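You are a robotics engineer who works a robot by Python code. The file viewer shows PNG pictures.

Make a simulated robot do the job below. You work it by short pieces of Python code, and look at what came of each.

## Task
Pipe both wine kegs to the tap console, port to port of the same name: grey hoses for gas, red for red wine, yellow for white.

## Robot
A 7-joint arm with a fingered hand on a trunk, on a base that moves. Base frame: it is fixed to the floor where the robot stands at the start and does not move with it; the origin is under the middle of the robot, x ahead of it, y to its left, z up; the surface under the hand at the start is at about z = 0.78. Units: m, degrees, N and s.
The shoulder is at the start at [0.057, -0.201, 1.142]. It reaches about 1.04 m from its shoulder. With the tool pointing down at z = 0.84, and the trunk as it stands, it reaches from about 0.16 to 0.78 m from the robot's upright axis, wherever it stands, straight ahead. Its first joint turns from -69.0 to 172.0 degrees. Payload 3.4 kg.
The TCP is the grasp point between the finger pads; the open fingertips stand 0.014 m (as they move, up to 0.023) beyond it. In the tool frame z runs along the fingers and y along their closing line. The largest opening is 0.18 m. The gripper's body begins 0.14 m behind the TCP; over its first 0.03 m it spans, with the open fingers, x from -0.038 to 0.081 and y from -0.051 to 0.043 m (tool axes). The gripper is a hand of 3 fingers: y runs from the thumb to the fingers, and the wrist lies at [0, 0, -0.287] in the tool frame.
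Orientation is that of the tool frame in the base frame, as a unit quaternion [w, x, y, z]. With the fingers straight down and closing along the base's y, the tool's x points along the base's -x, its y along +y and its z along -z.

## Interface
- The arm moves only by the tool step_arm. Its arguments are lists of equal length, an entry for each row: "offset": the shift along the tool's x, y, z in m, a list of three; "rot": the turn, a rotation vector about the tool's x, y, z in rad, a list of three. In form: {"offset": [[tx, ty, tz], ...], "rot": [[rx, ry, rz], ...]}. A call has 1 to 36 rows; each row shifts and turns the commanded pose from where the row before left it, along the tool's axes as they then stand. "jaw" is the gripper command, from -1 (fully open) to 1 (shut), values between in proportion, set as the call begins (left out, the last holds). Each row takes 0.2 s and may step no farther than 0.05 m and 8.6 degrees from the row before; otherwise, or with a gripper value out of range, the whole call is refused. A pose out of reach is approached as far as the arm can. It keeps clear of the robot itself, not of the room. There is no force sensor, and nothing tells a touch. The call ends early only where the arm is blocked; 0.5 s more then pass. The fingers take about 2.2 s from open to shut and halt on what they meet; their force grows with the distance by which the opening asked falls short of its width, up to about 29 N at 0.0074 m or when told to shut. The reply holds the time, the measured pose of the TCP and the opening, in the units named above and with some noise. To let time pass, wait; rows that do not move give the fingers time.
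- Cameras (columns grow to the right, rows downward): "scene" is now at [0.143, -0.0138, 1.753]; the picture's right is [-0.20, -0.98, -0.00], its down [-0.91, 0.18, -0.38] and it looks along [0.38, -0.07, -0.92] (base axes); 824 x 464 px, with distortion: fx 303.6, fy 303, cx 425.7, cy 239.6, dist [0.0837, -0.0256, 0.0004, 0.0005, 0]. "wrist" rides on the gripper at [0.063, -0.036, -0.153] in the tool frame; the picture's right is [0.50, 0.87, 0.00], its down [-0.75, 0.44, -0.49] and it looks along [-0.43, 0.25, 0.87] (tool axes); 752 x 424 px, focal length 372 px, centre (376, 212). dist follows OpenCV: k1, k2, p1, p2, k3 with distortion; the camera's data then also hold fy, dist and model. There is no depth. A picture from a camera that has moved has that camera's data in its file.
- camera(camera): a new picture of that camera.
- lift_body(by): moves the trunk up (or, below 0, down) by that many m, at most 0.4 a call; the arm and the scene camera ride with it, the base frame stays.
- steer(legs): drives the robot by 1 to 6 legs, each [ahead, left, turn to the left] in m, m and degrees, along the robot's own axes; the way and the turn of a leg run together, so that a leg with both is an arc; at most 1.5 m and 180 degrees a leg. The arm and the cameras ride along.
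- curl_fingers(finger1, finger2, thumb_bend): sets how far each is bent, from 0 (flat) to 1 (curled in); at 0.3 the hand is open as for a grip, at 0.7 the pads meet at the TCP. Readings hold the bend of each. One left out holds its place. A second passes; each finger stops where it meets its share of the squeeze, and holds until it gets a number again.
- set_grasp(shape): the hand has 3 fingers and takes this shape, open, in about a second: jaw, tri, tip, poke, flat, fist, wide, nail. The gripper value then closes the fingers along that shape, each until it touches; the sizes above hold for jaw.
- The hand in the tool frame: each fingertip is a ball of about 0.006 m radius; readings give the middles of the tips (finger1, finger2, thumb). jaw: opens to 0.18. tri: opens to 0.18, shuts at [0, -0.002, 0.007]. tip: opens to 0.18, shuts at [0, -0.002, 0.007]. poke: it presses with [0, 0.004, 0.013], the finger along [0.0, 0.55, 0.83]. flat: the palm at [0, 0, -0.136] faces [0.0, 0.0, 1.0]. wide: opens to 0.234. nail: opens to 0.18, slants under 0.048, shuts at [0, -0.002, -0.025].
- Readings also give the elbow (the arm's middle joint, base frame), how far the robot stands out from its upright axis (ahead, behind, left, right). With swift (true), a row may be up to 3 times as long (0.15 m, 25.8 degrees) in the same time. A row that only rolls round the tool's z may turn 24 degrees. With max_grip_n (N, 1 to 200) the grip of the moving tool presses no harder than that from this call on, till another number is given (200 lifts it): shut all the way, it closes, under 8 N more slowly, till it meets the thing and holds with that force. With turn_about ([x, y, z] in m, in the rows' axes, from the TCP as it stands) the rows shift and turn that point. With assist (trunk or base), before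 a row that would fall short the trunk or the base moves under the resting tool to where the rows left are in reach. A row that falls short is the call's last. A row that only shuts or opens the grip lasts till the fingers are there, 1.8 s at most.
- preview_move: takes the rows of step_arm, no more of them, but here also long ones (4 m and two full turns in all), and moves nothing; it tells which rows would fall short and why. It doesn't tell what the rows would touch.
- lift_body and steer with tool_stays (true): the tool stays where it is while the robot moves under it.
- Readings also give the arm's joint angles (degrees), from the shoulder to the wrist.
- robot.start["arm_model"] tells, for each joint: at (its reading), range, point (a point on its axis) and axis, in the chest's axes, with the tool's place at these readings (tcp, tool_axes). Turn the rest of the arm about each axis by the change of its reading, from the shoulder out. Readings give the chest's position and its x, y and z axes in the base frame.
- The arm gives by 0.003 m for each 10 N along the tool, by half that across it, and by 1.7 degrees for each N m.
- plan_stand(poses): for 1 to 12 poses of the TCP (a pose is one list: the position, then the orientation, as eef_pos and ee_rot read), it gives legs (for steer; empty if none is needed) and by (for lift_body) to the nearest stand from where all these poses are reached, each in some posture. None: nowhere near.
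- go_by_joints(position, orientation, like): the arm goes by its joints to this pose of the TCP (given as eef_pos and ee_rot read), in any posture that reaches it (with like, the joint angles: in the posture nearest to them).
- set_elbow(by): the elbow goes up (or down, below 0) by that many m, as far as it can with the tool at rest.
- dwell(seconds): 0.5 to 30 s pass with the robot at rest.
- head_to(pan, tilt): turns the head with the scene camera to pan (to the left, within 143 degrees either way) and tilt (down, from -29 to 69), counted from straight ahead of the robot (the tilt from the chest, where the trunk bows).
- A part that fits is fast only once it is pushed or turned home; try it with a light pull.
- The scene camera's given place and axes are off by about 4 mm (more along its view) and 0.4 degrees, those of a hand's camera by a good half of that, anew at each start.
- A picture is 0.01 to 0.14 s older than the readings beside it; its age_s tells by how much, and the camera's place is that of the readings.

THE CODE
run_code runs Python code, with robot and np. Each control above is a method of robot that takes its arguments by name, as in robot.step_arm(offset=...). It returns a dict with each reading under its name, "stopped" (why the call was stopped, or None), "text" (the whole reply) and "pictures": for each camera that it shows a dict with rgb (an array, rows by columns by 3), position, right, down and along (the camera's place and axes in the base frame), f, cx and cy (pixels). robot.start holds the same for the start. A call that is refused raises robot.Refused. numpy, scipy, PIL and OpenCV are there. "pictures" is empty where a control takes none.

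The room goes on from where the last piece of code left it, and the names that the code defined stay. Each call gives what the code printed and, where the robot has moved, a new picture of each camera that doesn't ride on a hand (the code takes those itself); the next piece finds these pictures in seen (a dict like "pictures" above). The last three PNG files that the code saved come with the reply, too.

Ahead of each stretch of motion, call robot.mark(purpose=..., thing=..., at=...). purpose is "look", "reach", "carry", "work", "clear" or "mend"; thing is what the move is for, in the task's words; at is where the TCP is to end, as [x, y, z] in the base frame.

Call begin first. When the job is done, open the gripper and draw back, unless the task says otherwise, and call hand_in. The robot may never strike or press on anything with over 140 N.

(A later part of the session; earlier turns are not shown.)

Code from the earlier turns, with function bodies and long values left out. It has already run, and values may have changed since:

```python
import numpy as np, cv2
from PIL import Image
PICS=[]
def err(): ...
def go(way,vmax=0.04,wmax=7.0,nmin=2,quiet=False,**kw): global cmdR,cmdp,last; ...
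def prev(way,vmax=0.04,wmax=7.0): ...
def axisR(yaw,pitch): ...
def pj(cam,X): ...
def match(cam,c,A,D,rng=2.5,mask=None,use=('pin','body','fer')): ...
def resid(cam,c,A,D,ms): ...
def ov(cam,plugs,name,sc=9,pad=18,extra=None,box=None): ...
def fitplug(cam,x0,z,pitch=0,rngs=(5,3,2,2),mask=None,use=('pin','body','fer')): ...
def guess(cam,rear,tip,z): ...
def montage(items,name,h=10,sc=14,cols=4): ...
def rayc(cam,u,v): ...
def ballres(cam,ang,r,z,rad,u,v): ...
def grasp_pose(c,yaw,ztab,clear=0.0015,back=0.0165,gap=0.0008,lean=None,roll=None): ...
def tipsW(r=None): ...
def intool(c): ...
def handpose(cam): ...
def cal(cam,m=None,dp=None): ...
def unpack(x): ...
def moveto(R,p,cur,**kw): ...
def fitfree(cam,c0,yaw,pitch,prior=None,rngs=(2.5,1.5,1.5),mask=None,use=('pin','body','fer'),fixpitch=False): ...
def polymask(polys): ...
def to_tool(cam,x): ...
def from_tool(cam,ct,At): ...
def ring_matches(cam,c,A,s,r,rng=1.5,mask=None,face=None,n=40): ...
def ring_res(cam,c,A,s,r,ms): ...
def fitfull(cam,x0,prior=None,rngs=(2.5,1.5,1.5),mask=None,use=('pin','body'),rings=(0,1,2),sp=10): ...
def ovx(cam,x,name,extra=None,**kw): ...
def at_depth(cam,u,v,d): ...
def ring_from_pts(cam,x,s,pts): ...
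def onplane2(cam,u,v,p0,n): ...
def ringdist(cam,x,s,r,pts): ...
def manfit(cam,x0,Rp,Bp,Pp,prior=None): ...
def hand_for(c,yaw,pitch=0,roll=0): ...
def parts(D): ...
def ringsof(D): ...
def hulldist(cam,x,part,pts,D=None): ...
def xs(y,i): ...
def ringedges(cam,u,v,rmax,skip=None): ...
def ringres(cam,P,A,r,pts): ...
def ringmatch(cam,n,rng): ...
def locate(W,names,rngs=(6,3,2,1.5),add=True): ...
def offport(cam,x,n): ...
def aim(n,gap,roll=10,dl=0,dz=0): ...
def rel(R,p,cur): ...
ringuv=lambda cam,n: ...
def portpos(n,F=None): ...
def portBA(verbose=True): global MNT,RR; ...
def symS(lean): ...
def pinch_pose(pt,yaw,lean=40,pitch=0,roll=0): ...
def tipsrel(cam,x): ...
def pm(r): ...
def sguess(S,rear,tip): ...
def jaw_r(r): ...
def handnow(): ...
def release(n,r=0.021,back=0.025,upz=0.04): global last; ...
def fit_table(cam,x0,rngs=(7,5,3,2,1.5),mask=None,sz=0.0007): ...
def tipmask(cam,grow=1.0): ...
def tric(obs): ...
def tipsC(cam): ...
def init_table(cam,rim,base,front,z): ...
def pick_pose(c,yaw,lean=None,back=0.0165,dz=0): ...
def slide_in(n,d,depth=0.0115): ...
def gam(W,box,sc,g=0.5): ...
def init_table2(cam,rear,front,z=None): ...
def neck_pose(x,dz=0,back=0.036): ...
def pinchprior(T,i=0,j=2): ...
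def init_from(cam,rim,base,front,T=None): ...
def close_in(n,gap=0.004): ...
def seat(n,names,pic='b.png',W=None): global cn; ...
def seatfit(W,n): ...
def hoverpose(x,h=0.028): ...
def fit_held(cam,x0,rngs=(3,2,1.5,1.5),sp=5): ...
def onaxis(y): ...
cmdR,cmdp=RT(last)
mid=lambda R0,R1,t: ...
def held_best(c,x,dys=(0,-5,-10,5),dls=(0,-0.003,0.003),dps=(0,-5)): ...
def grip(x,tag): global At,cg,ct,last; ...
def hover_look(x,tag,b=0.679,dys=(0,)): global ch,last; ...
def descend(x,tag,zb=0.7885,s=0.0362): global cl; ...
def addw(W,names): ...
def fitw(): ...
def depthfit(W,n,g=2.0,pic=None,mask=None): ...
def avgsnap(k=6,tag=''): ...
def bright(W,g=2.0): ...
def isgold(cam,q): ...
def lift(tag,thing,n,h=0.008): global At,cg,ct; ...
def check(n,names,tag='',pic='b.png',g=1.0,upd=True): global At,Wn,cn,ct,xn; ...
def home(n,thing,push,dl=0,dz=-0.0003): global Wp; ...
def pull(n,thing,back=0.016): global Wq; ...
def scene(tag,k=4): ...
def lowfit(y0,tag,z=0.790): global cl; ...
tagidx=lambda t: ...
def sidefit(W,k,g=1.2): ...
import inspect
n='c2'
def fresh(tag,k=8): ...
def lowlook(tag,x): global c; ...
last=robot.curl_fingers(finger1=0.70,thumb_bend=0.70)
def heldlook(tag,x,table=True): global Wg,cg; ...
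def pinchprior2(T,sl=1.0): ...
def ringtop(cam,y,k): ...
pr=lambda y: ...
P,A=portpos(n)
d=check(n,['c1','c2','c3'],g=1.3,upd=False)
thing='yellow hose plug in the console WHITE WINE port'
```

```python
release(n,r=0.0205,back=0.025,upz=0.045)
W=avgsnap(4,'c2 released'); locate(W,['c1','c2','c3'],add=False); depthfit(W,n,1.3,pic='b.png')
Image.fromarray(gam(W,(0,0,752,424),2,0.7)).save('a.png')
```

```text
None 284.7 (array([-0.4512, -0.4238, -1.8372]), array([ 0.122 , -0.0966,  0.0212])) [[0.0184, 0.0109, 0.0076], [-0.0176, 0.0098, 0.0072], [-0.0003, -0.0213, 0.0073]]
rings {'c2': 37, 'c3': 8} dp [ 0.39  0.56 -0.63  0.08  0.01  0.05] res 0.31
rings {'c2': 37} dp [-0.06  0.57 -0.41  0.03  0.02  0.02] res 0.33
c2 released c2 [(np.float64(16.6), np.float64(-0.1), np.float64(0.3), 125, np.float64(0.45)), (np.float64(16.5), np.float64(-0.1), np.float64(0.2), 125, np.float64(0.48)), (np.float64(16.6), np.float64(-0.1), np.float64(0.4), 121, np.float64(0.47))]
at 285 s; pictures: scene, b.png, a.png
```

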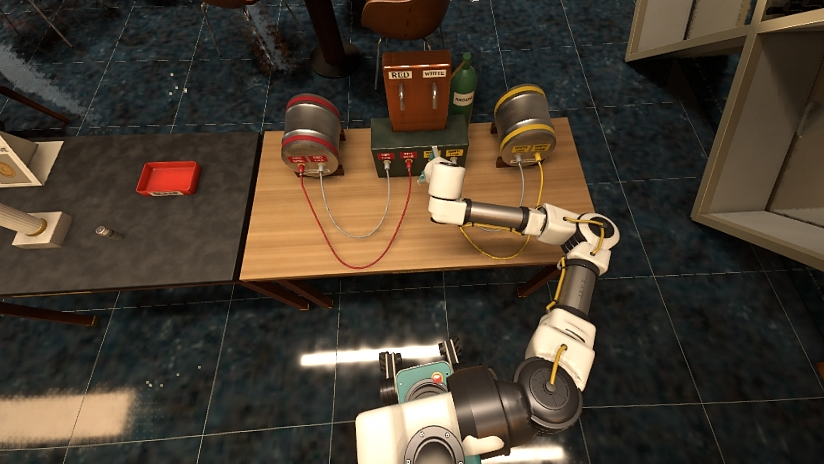

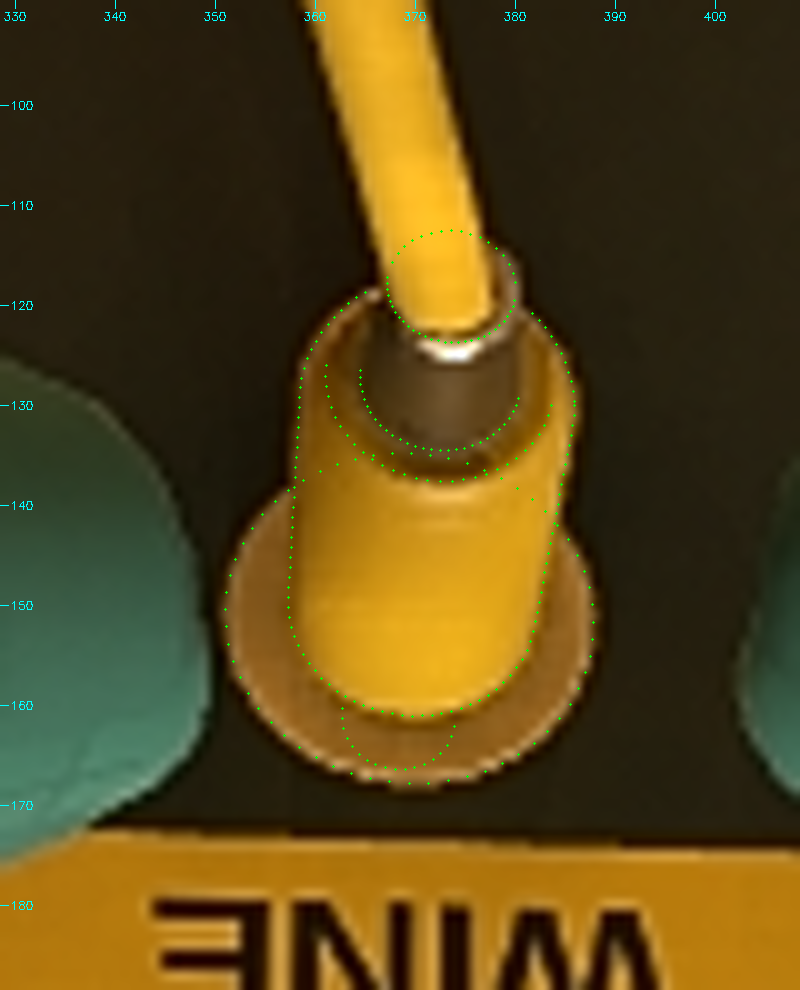

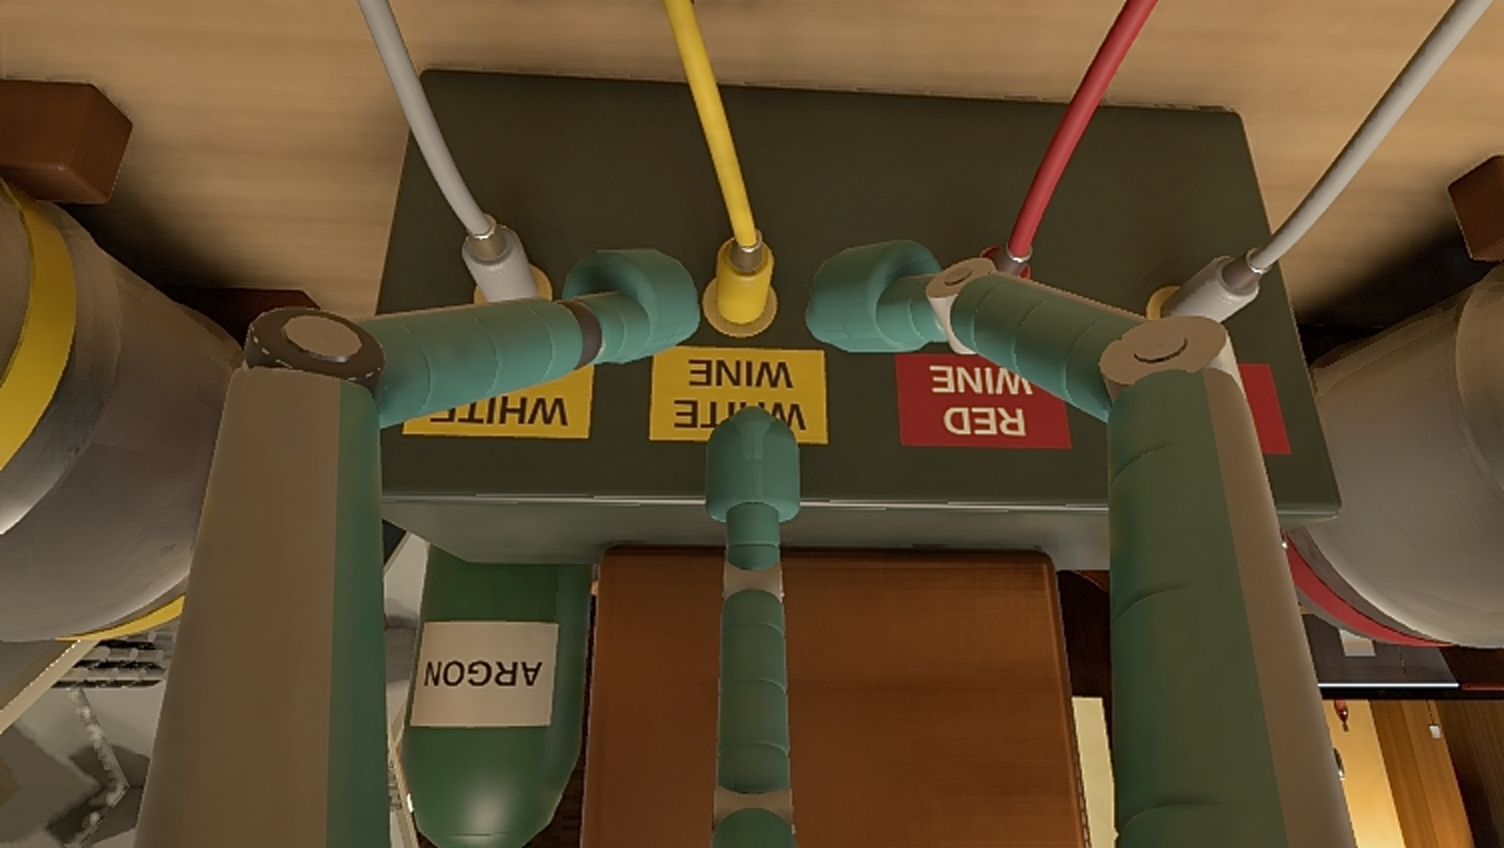

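```python
Re=axisR(-2,0)@symS(32).T; pe=np.array([0.545,-0.215,1.02])
way=[(mid(cmdR,Re,0.4),cmdp+(pe-cmdp)*0.5+[0,0,0.005]),(Re,pe)]
t=prev(way,0.025,4); print(t)
if 'every row is in reach' in t[0]:
    robot.mark(purpose='clear',thing='all four hoses plugged in: open the hand and draw back',at=pe.tolist())
    go(way,vmax=0.02,wmax=4,jaw=-1); print(last['bend'],last['fingertips'])
    Wf=avgsnap(4,'final'); Image.fromarray(gam(Wf,(0,0,752,424),2,0.7)).save('a.png')
    S=scene('final'); Image.fromarray(gam(S,(230,30,630,300),4,0.8)).save('b.png')
    Image.fromarray(gam(robot.start['pictures']['scene'],(230,30,630,300),4,0.8)).save('c.png')
```

```text
('every row is in reach\nfingertips at the last pose, as now bent (base frame): [[0.54, -0.197, 1.007], [0.565, -0.217, 1.023], [0.538, -0.234, 1.007]]', 9)
rows 10 t 287.3 pos [0.5447, -0.2171, 1.0187] err mm,deg [-0.3 -2.1 -1.3] [-0.04 -0.18  0.1 ] q [90.1, 55.6, -65.5, 135.7, 68.3, -99.7, 15.1] w 0.1802
[0.3, 0.3, 0.3] [[0.0834, 0.0482, 0.0076], [-0.0824, 0.048, 0.0084], [-0.0005, -0.0961, 0.0063]]
at 287 s; pictures: scene, a.png, b.png, c.png
```

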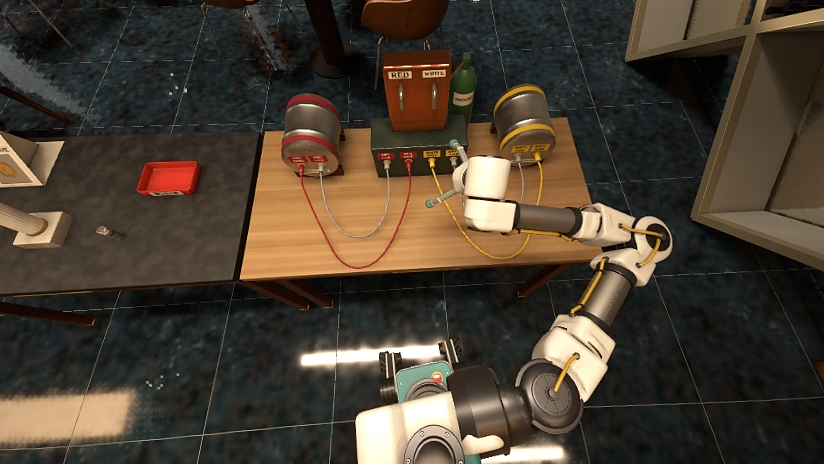

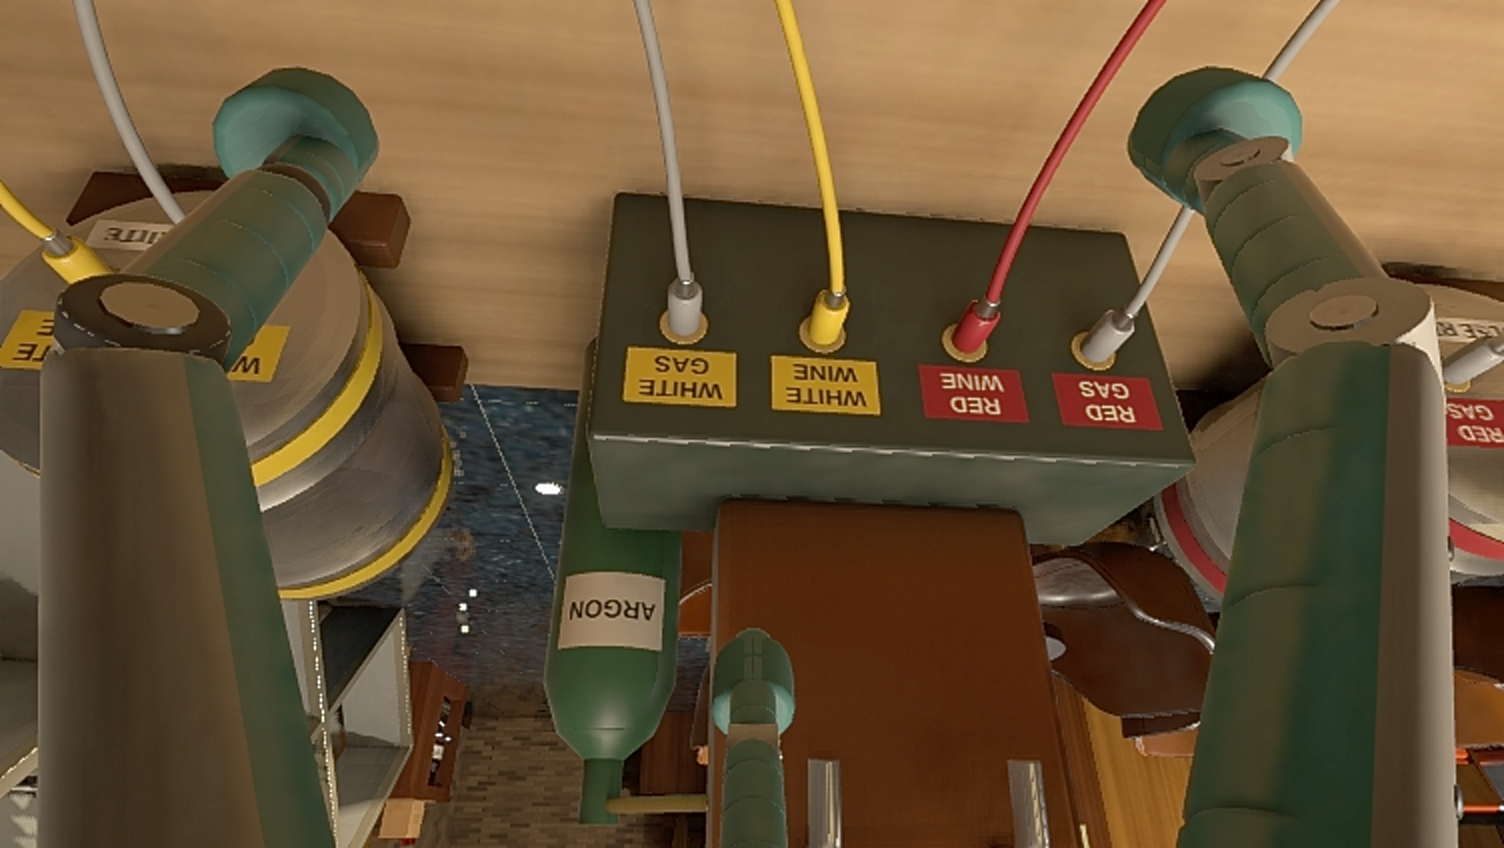

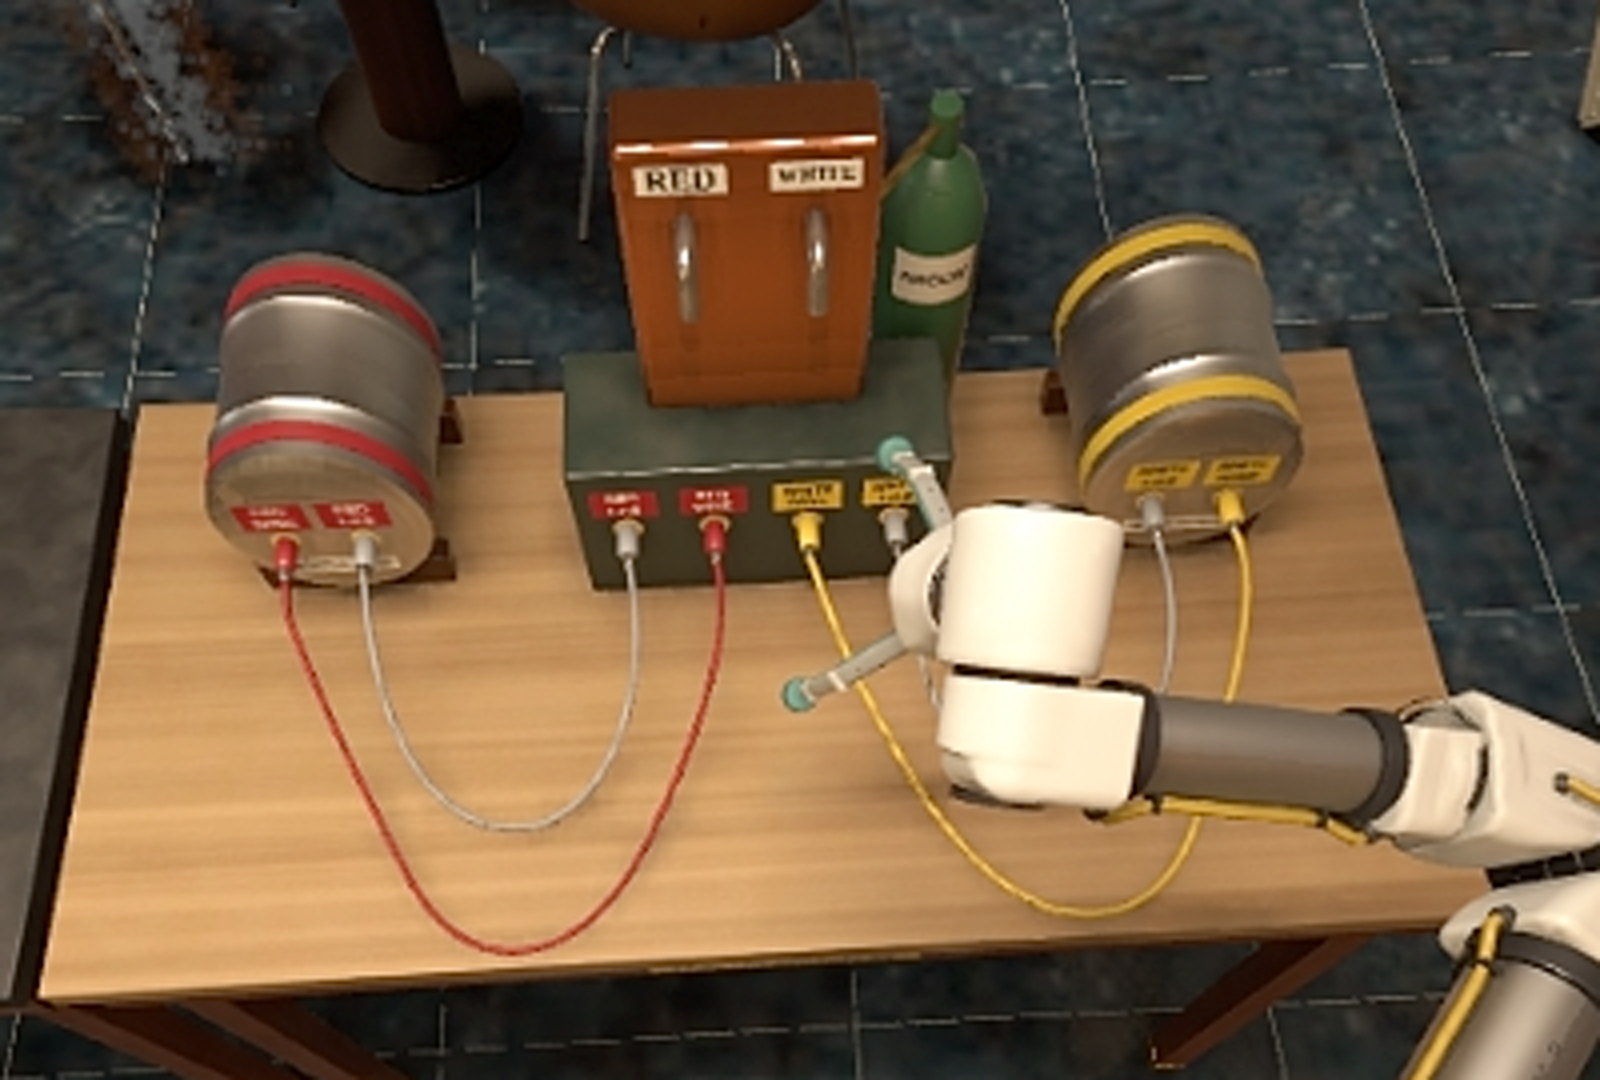

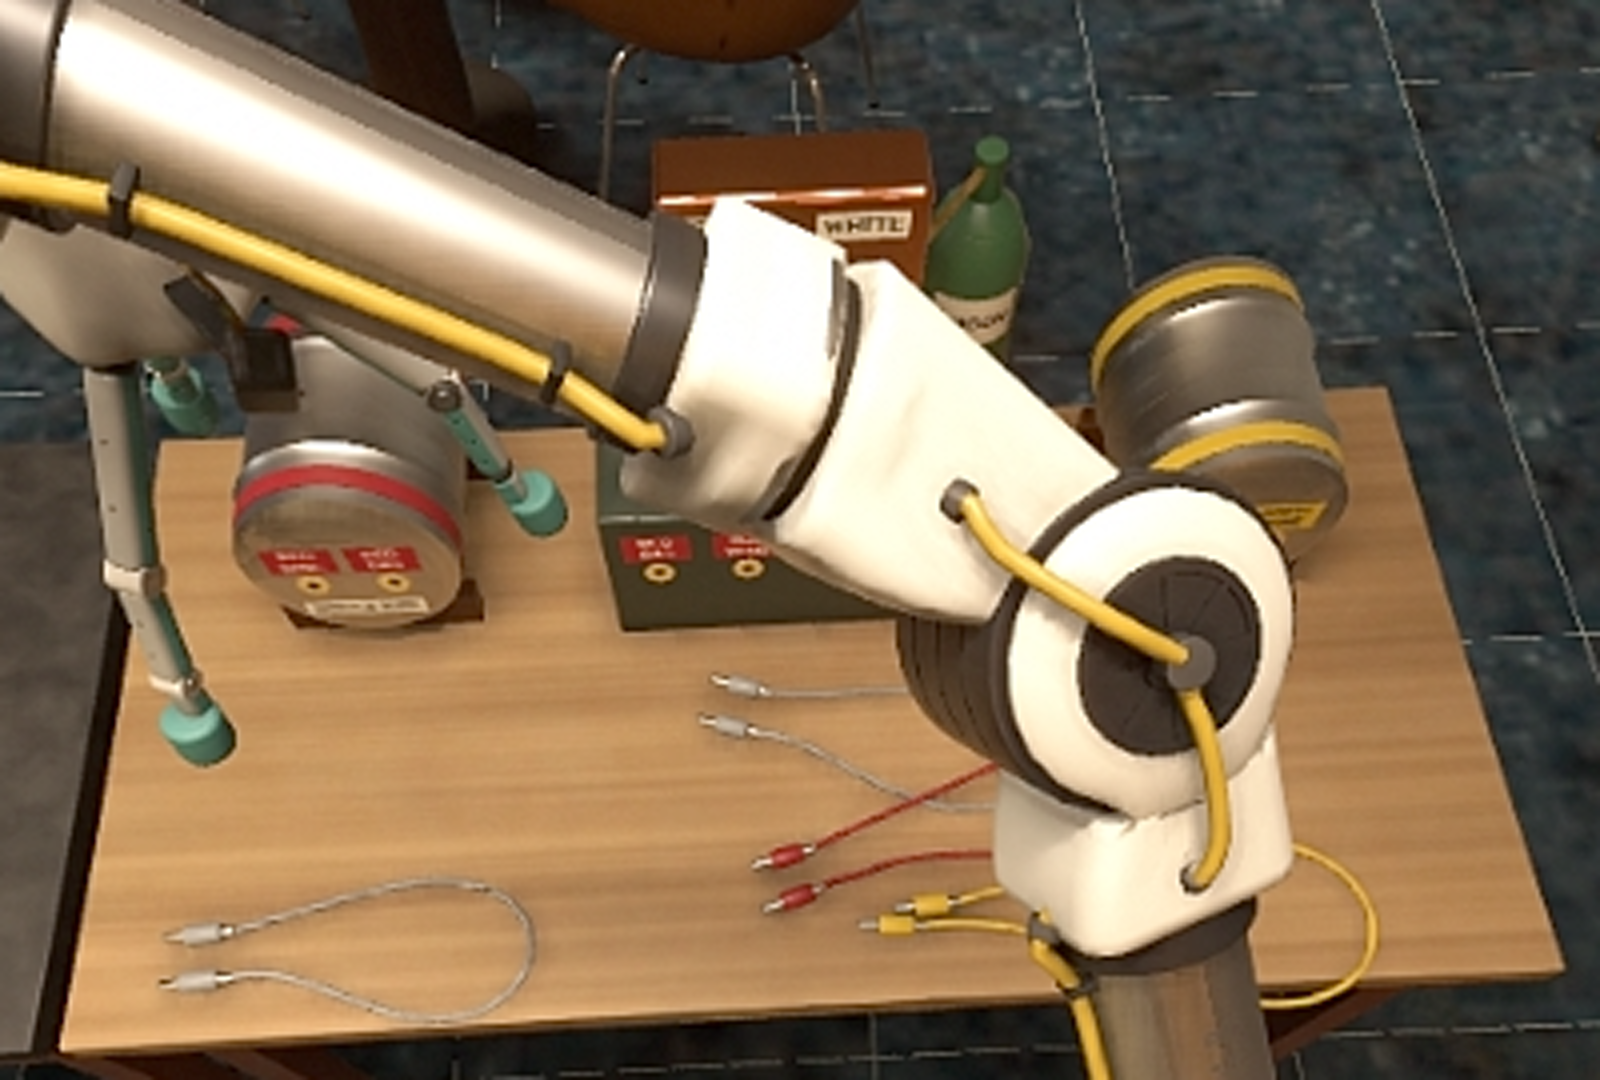

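```python
locate(Wf,['c0','c1','c2','c3'],add=False)
for k in ['c0','c1','c2','c3']:
    try: depthfit(Wf,k,1.3,pic='c.png')
    except Exception as e: print(k,e)
ids=[i for i,p in enumerate(PICS) if p.get('cam')=='wrist' and any(t in (p.get('tag') or '') for t in ('k0','k1','w1 released2','w0 released'))]
print([(i,PICS[i]['tag']) for i in ids])
sel=[i for i in ids if 'k0' in PICS[i]['tag']][-1:]+[i for i in ids if 'w1 released2' in PICS[i]['tag']][-1:]
Image.fromarray(np.vstack([gam(PICS[i],(130,60,630,300),2,0.7)[::-1,::-1] for i in sel])).save('a.png')
Image.fromarray(gam(Wf,(300,120,600,230),5,0.7)[::-1,::-1]).save('b.png')
```

```text
rings {'c0': 14, 'c1': 17, 'c2': 35, 'c3': 18} dp [ 0.66  0.48 -1.14 -0.17  0.13  0.02] res 0.27
rings {'c0': 18} dp [-0.2  -0.15 -0.53 -0.12  0.12  0.01] res 0.22
final c0 [(np.float64(17.5), np.float64(0.7), np.float64(0.1), 96, np.float64(0.41)), (np.float64(17.6), np.float64(0.6), np.float64(-0.6), 101, np.float64(0.48)), (np.float64(17.5), np.float64(1.0), np.float64(-1.1), 104, np.float64(0.54))]
rings {'c1': 17} dp [-0.38  0.1  -0.5  -0.04  0.15  0.06] res 0.23
final c1 [(np.float64(17.1), np.float64(-1.6), np.float64(1.2), 111, np.float64(0.46)), (np.float64(17.0), np.float64(-1.5), np.float64(1.2), 113, np.float64(0.48)), (np.float64(17.1), np.float64(-1.7), np.float64(1.1), 111, np.float64(0.48))]
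rings {'c2': 33} dp [-0.25  0.37 -0.41  0.04  0.1   0.07] res 0.27
final c2 [(np.float64(16.1), np.float64(-0.1), np.float64(0.2), 100, np.float64(0.5)), (np.float64(16.0), np.float64(0.3), np.float64(-0.9), 103, np.float64(0.53)), (np.float64(16.0), np.float64(0.1), np.float64(-1.1), 106, np.float64(0.58))]
rings {'c3': 20} dp [-0.28  0.76 -0.55  0.13  0.13  0.12] res 0.21
final c3 [(np.float64(16.1), np.float64(0.2), np.float64(0.4), 92, np.float64(0.33)), (np.float64(15.6), np.float64(0.0), np.float64(-0.7), 93, np.float64(0.44)), (np.float64(15.8), np.float64(-0.2), np.float64(-0.6), 99, np.float64(0.53))]
[(29, 'near k1'), (30, 'k1'), (31, 'k1'), (32, 'k1'), (42, 'k1'), (43, 'k1'), (44, 'seat k1'), (45, 'seat k1'), (46, 'seat k1'), (47, 'seat k1'), (48, 'seat k1'), (49, 'seat k1'), (61, 'k0'), (62, 'k0'), (63, 'seat k0'), (64, 'seat k0'), (65, 'seat k0'), (66, 'k0 regrip'), (67, 'k0 pinch'), (68, 'seat k0'), (69, 'k0 home'), (70, 'seat k0'), (71, 'k0 released'), (94, 'w0 released'), (159, 'w1 released2')]
at 287 s; pictures: c.png, a.png, b.png
```

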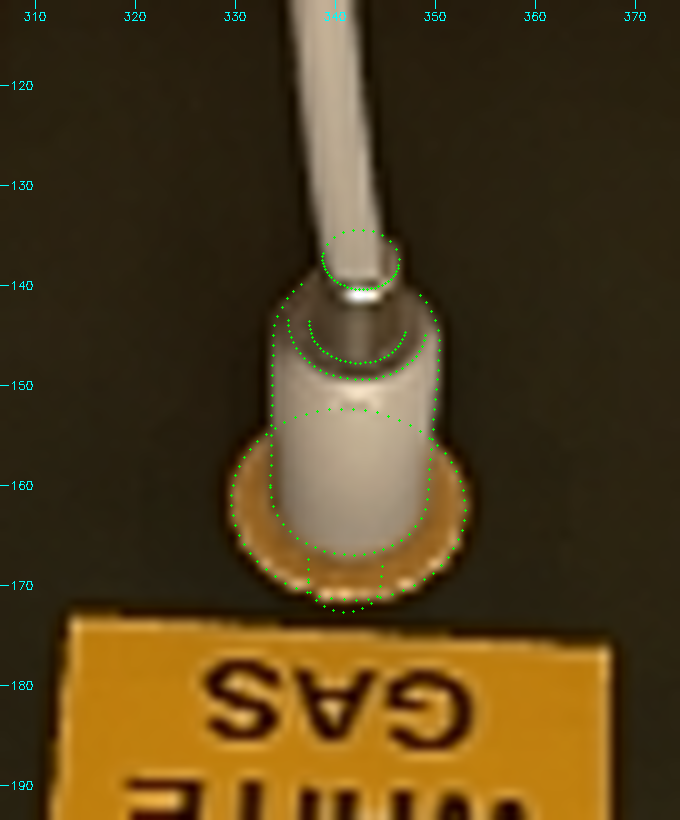

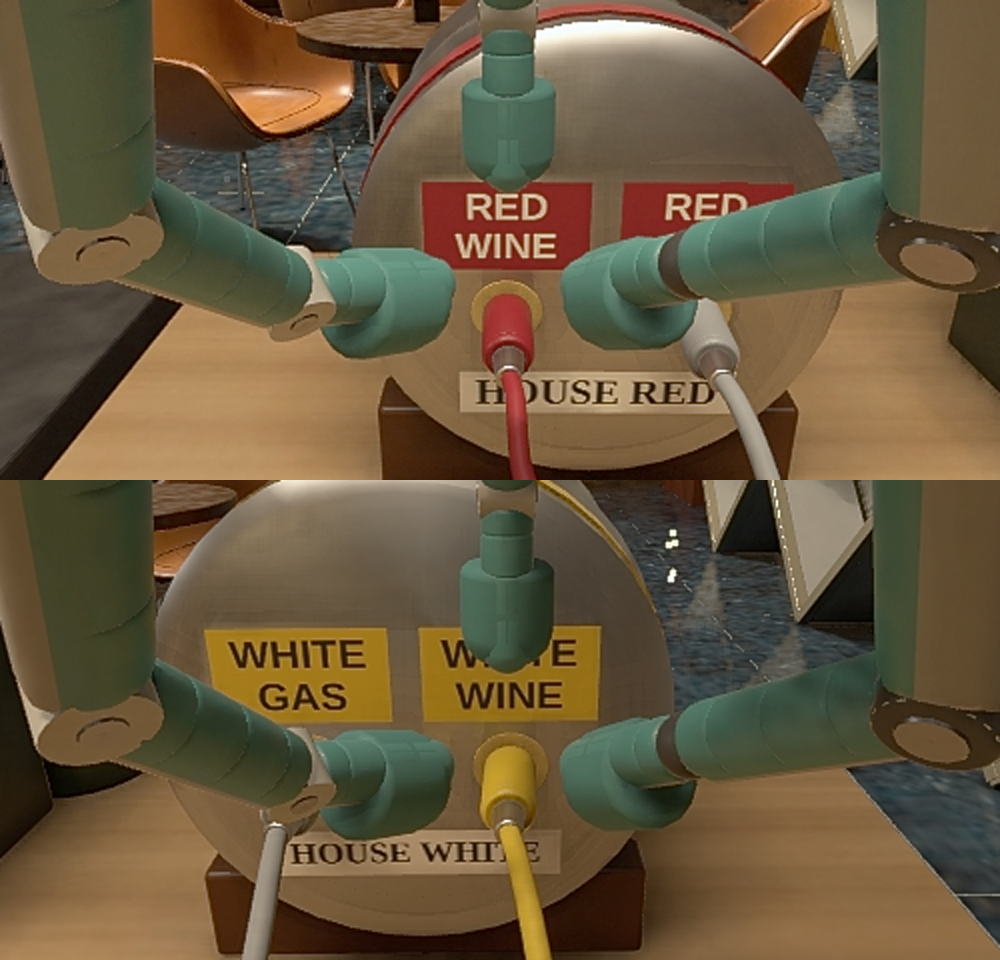

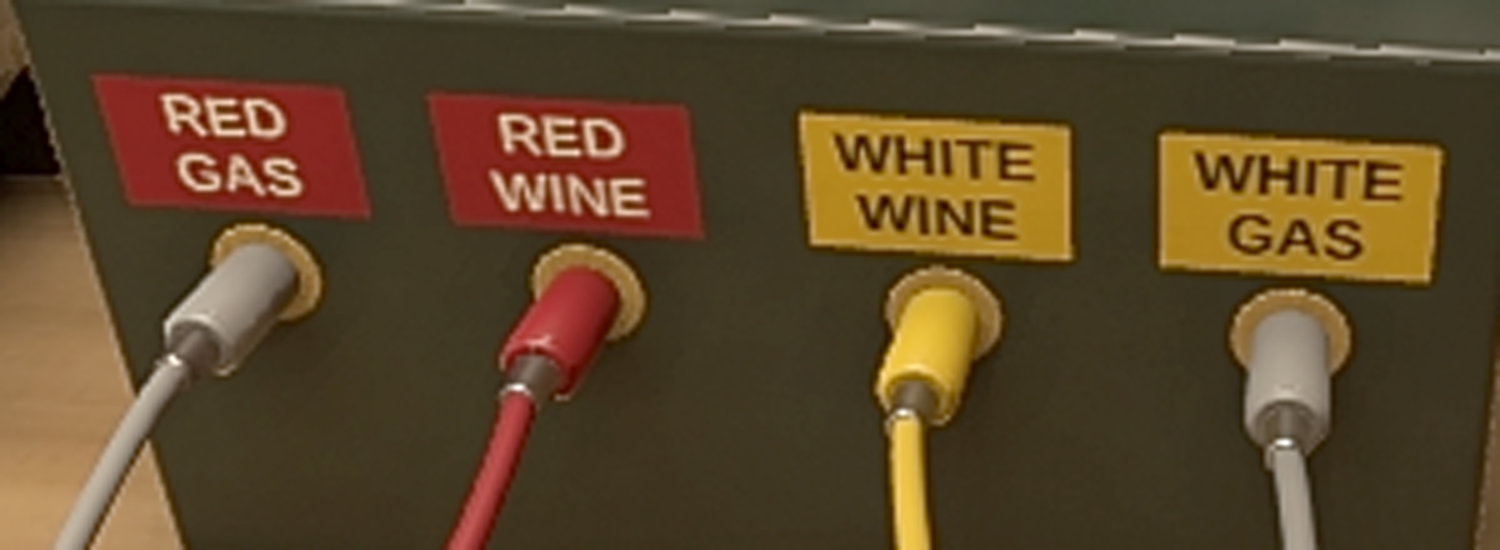

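```python
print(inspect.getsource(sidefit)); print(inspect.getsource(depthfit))
for k in ['c0','c1','c2']:
    try: print(k,sidefit(Wf,k))
    except Exception as e: print(k,e)
tags={p['tag']:i for i,p in enumerate(PICS)}
ims=[]
for t,k in (('c3 released','c3'),('c1 released','c1'),('c2 released','c2')):
    Wk=PICS[tags[t]]; depthfit(Wk,k,1.3,pic='c.png'); ck=cal(Wk); uv=pj(ck,portpos(k)[0][None])[0]; print(t,uv,((ck['position']-portpos(k)[0])@portpos(k)[1]).round(4))
    u,v=int(round(uv[0])),int(round(uv[1])); ims.append(gam(Wk,(u-26,v-42,u+26,v+24),8,0.6))
Image.fromarray(np.hstack(ims)).save('a.png')
```

```text
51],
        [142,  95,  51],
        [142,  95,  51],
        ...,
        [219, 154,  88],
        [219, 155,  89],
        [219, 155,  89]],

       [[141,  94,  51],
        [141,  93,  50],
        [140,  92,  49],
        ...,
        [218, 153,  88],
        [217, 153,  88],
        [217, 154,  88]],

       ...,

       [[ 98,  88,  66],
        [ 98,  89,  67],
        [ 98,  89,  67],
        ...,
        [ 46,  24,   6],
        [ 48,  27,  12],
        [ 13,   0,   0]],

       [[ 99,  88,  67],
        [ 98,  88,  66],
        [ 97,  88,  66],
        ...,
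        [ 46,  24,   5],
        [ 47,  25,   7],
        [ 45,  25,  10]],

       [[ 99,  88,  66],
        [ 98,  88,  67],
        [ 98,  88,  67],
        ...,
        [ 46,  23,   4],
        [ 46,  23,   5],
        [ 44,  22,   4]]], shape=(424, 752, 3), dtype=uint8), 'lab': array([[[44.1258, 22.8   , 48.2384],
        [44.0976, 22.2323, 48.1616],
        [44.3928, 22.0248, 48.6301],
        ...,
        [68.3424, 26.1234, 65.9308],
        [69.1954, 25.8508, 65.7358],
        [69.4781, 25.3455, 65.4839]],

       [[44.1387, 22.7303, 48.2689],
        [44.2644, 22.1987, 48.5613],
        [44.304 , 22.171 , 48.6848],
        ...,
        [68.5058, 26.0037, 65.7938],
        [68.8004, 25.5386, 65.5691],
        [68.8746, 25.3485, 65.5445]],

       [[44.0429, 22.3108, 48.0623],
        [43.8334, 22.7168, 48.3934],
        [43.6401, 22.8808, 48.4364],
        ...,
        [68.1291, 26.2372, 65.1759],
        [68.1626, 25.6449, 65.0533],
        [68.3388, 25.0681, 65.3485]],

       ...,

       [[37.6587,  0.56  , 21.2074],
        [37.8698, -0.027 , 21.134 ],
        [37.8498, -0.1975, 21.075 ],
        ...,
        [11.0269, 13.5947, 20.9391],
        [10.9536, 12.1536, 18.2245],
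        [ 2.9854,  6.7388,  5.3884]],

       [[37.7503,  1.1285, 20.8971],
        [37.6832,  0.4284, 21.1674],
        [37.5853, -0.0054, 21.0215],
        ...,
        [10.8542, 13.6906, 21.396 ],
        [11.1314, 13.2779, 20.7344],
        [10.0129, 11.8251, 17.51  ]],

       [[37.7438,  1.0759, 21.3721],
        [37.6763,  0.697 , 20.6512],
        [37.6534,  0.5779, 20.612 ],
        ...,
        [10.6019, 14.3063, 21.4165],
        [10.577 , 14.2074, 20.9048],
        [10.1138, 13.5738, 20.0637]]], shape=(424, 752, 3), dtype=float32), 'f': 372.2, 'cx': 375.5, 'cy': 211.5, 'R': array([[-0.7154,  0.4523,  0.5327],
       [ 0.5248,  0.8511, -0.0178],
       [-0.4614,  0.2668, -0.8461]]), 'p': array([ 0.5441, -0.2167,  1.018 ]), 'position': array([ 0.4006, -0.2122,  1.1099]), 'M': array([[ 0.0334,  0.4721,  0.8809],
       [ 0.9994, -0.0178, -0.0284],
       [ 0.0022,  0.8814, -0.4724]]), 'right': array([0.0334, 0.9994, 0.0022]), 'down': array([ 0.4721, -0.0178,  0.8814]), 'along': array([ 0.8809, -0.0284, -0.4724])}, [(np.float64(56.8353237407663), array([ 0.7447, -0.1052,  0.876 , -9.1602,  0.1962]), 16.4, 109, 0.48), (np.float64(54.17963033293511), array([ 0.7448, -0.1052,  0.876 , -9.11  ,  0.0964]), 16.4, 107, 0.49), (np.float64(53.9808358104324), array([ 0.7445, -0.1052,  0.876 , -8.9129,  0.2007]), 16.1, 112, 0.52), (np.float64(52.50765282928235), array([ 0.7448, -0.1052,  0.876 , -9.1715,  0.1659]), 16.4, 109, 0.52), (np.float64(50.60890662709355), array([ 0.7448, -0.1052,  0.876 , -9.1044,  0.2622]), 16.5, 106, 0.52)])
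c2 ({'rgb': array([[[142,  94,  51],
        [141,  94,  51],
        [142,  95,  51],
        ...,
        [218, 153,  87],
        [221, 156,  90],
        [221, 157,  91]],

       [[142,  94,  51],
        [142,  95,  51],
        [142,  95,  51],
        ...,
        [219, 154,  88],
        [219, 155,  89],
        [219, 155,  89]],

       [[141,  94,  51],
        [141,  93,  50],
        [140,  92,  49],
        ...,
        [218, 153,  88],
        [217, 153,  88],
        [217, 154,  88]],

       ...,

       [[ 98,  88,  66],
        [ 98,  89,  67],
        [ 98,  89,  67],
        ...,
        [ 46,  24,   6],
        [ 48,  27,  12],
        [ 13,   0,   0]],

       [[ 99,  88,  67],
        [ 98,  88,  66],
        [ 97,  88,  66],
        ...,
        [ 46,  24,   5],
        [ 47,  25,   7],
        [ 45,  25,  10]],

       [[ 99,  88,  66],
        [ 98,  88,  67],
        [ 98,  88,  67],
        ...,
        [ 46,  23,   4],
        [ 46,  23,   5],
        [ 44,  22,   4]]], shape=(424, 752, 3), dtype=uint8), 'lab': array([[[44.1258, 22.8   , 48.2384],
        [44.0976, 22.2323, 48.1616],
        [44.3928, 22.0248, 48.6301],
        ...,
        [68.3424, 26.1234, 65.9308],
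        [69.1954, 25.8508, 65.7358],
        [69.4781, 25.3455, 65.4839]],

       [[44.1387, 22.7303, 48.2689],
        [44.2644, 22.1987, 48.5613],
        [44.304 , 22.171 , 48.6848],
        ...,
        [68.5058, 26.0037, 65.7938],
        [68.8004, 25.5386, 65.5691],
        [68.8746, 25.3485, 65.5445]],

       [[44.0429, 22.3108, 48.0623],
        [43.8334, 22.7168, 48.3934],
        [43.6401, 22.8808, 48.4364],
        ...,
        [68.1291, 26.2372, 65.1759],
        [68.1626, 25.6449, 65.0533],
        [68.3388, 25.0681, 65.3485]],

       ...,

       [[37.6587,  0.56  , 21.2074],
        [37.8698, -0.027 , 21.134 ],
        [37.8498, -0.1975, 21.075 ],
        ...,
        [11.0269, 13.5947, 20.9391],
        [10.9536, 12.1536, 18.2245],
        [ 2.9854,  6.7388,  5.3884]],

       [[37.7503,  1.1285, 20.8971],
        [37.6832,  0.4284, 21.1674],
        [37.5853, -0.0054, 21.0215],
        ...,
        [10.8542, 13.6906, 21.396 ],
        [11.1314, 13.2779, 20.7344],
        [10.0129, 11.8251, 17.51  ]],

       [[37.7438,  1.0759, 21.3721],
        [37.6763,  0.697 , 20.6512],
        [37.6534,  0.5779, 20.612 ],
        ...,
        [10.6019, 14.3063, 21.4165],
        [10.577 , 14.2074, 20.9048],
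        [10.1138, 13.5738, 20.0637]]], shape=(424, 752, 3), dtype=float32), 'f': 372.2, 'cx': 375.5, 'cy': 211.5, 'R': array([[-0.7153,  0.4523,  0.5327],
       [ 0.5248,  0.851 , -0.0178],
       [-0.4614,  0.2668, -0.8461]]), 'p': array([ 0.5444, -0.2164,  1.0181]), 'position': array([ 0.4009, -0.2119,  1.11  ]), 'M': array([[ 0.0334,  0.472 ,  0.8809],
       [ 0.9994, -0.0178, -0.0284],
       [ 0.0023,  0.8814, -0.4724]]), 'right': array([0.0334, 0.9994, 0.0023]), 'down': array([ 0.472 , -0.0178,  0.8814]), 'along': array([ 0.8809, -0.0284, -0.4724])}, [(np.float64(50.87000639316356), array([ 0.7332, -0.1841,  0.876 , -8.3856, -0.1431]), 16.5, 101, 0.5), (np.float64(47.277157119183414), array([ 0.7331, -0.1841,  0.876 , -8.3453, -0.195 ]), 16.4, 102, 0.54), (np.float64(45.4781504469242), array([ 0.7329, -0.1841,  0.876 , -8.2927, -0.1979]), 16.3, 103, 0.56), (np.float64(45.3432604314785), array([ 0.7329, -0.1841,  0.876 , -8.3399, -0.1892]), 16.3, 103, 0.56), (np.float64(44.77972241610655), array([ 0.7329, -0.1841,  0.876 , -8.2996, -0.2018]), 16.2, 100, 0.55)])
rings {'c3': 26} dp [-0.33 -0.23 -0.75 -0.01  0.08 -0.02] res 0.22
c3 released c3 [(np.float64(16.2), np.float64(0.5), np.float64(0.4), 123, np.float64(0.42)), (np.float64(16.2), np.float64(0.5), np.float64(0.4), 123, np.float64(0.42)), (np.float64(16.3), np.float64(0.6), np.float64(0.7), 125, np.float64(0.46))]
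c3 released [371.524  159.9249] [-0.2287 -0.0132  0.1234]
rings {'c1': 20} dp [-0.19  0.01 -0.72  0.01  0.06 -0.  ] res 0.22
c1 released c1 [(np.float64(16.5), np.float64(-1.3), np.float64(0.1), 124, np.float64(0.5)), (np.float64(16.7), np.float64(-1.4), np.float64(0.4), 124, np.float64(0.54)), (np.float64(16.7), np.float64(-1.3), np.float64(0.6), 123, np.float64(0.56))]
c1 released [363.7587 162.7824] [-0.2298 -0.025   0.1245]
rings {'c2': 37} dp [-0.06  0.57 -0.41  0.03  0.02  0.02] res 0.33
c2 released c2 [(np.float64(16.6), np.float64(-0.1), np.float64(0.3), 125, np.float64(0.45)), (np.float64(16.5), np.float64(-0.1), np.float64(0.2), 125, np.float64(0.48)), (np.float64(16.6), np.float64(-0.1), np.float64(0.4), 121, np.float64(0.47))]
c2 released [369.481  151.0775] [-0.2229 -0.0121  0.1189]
at 287 s; pictures: c.png, a.png
```

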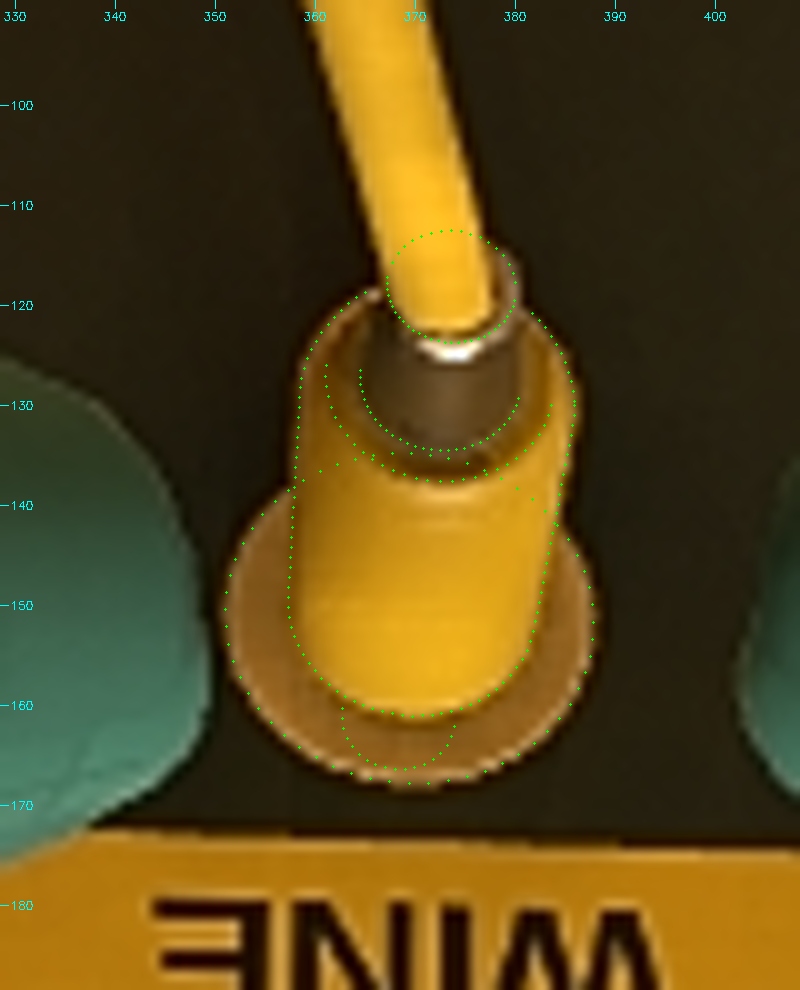

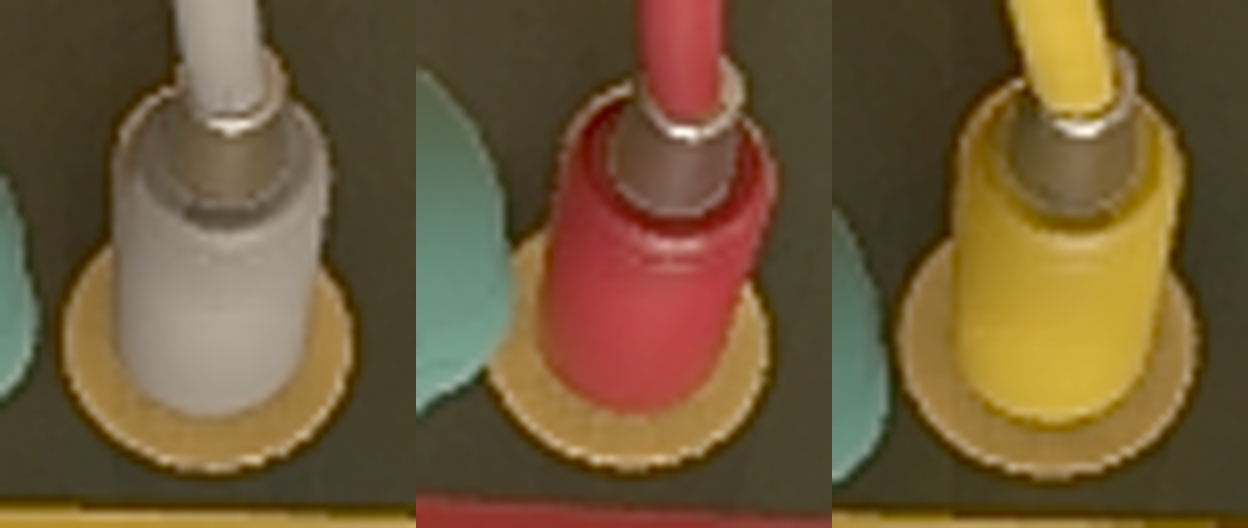

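Request:
hand_in()

```text
Handed in.
```

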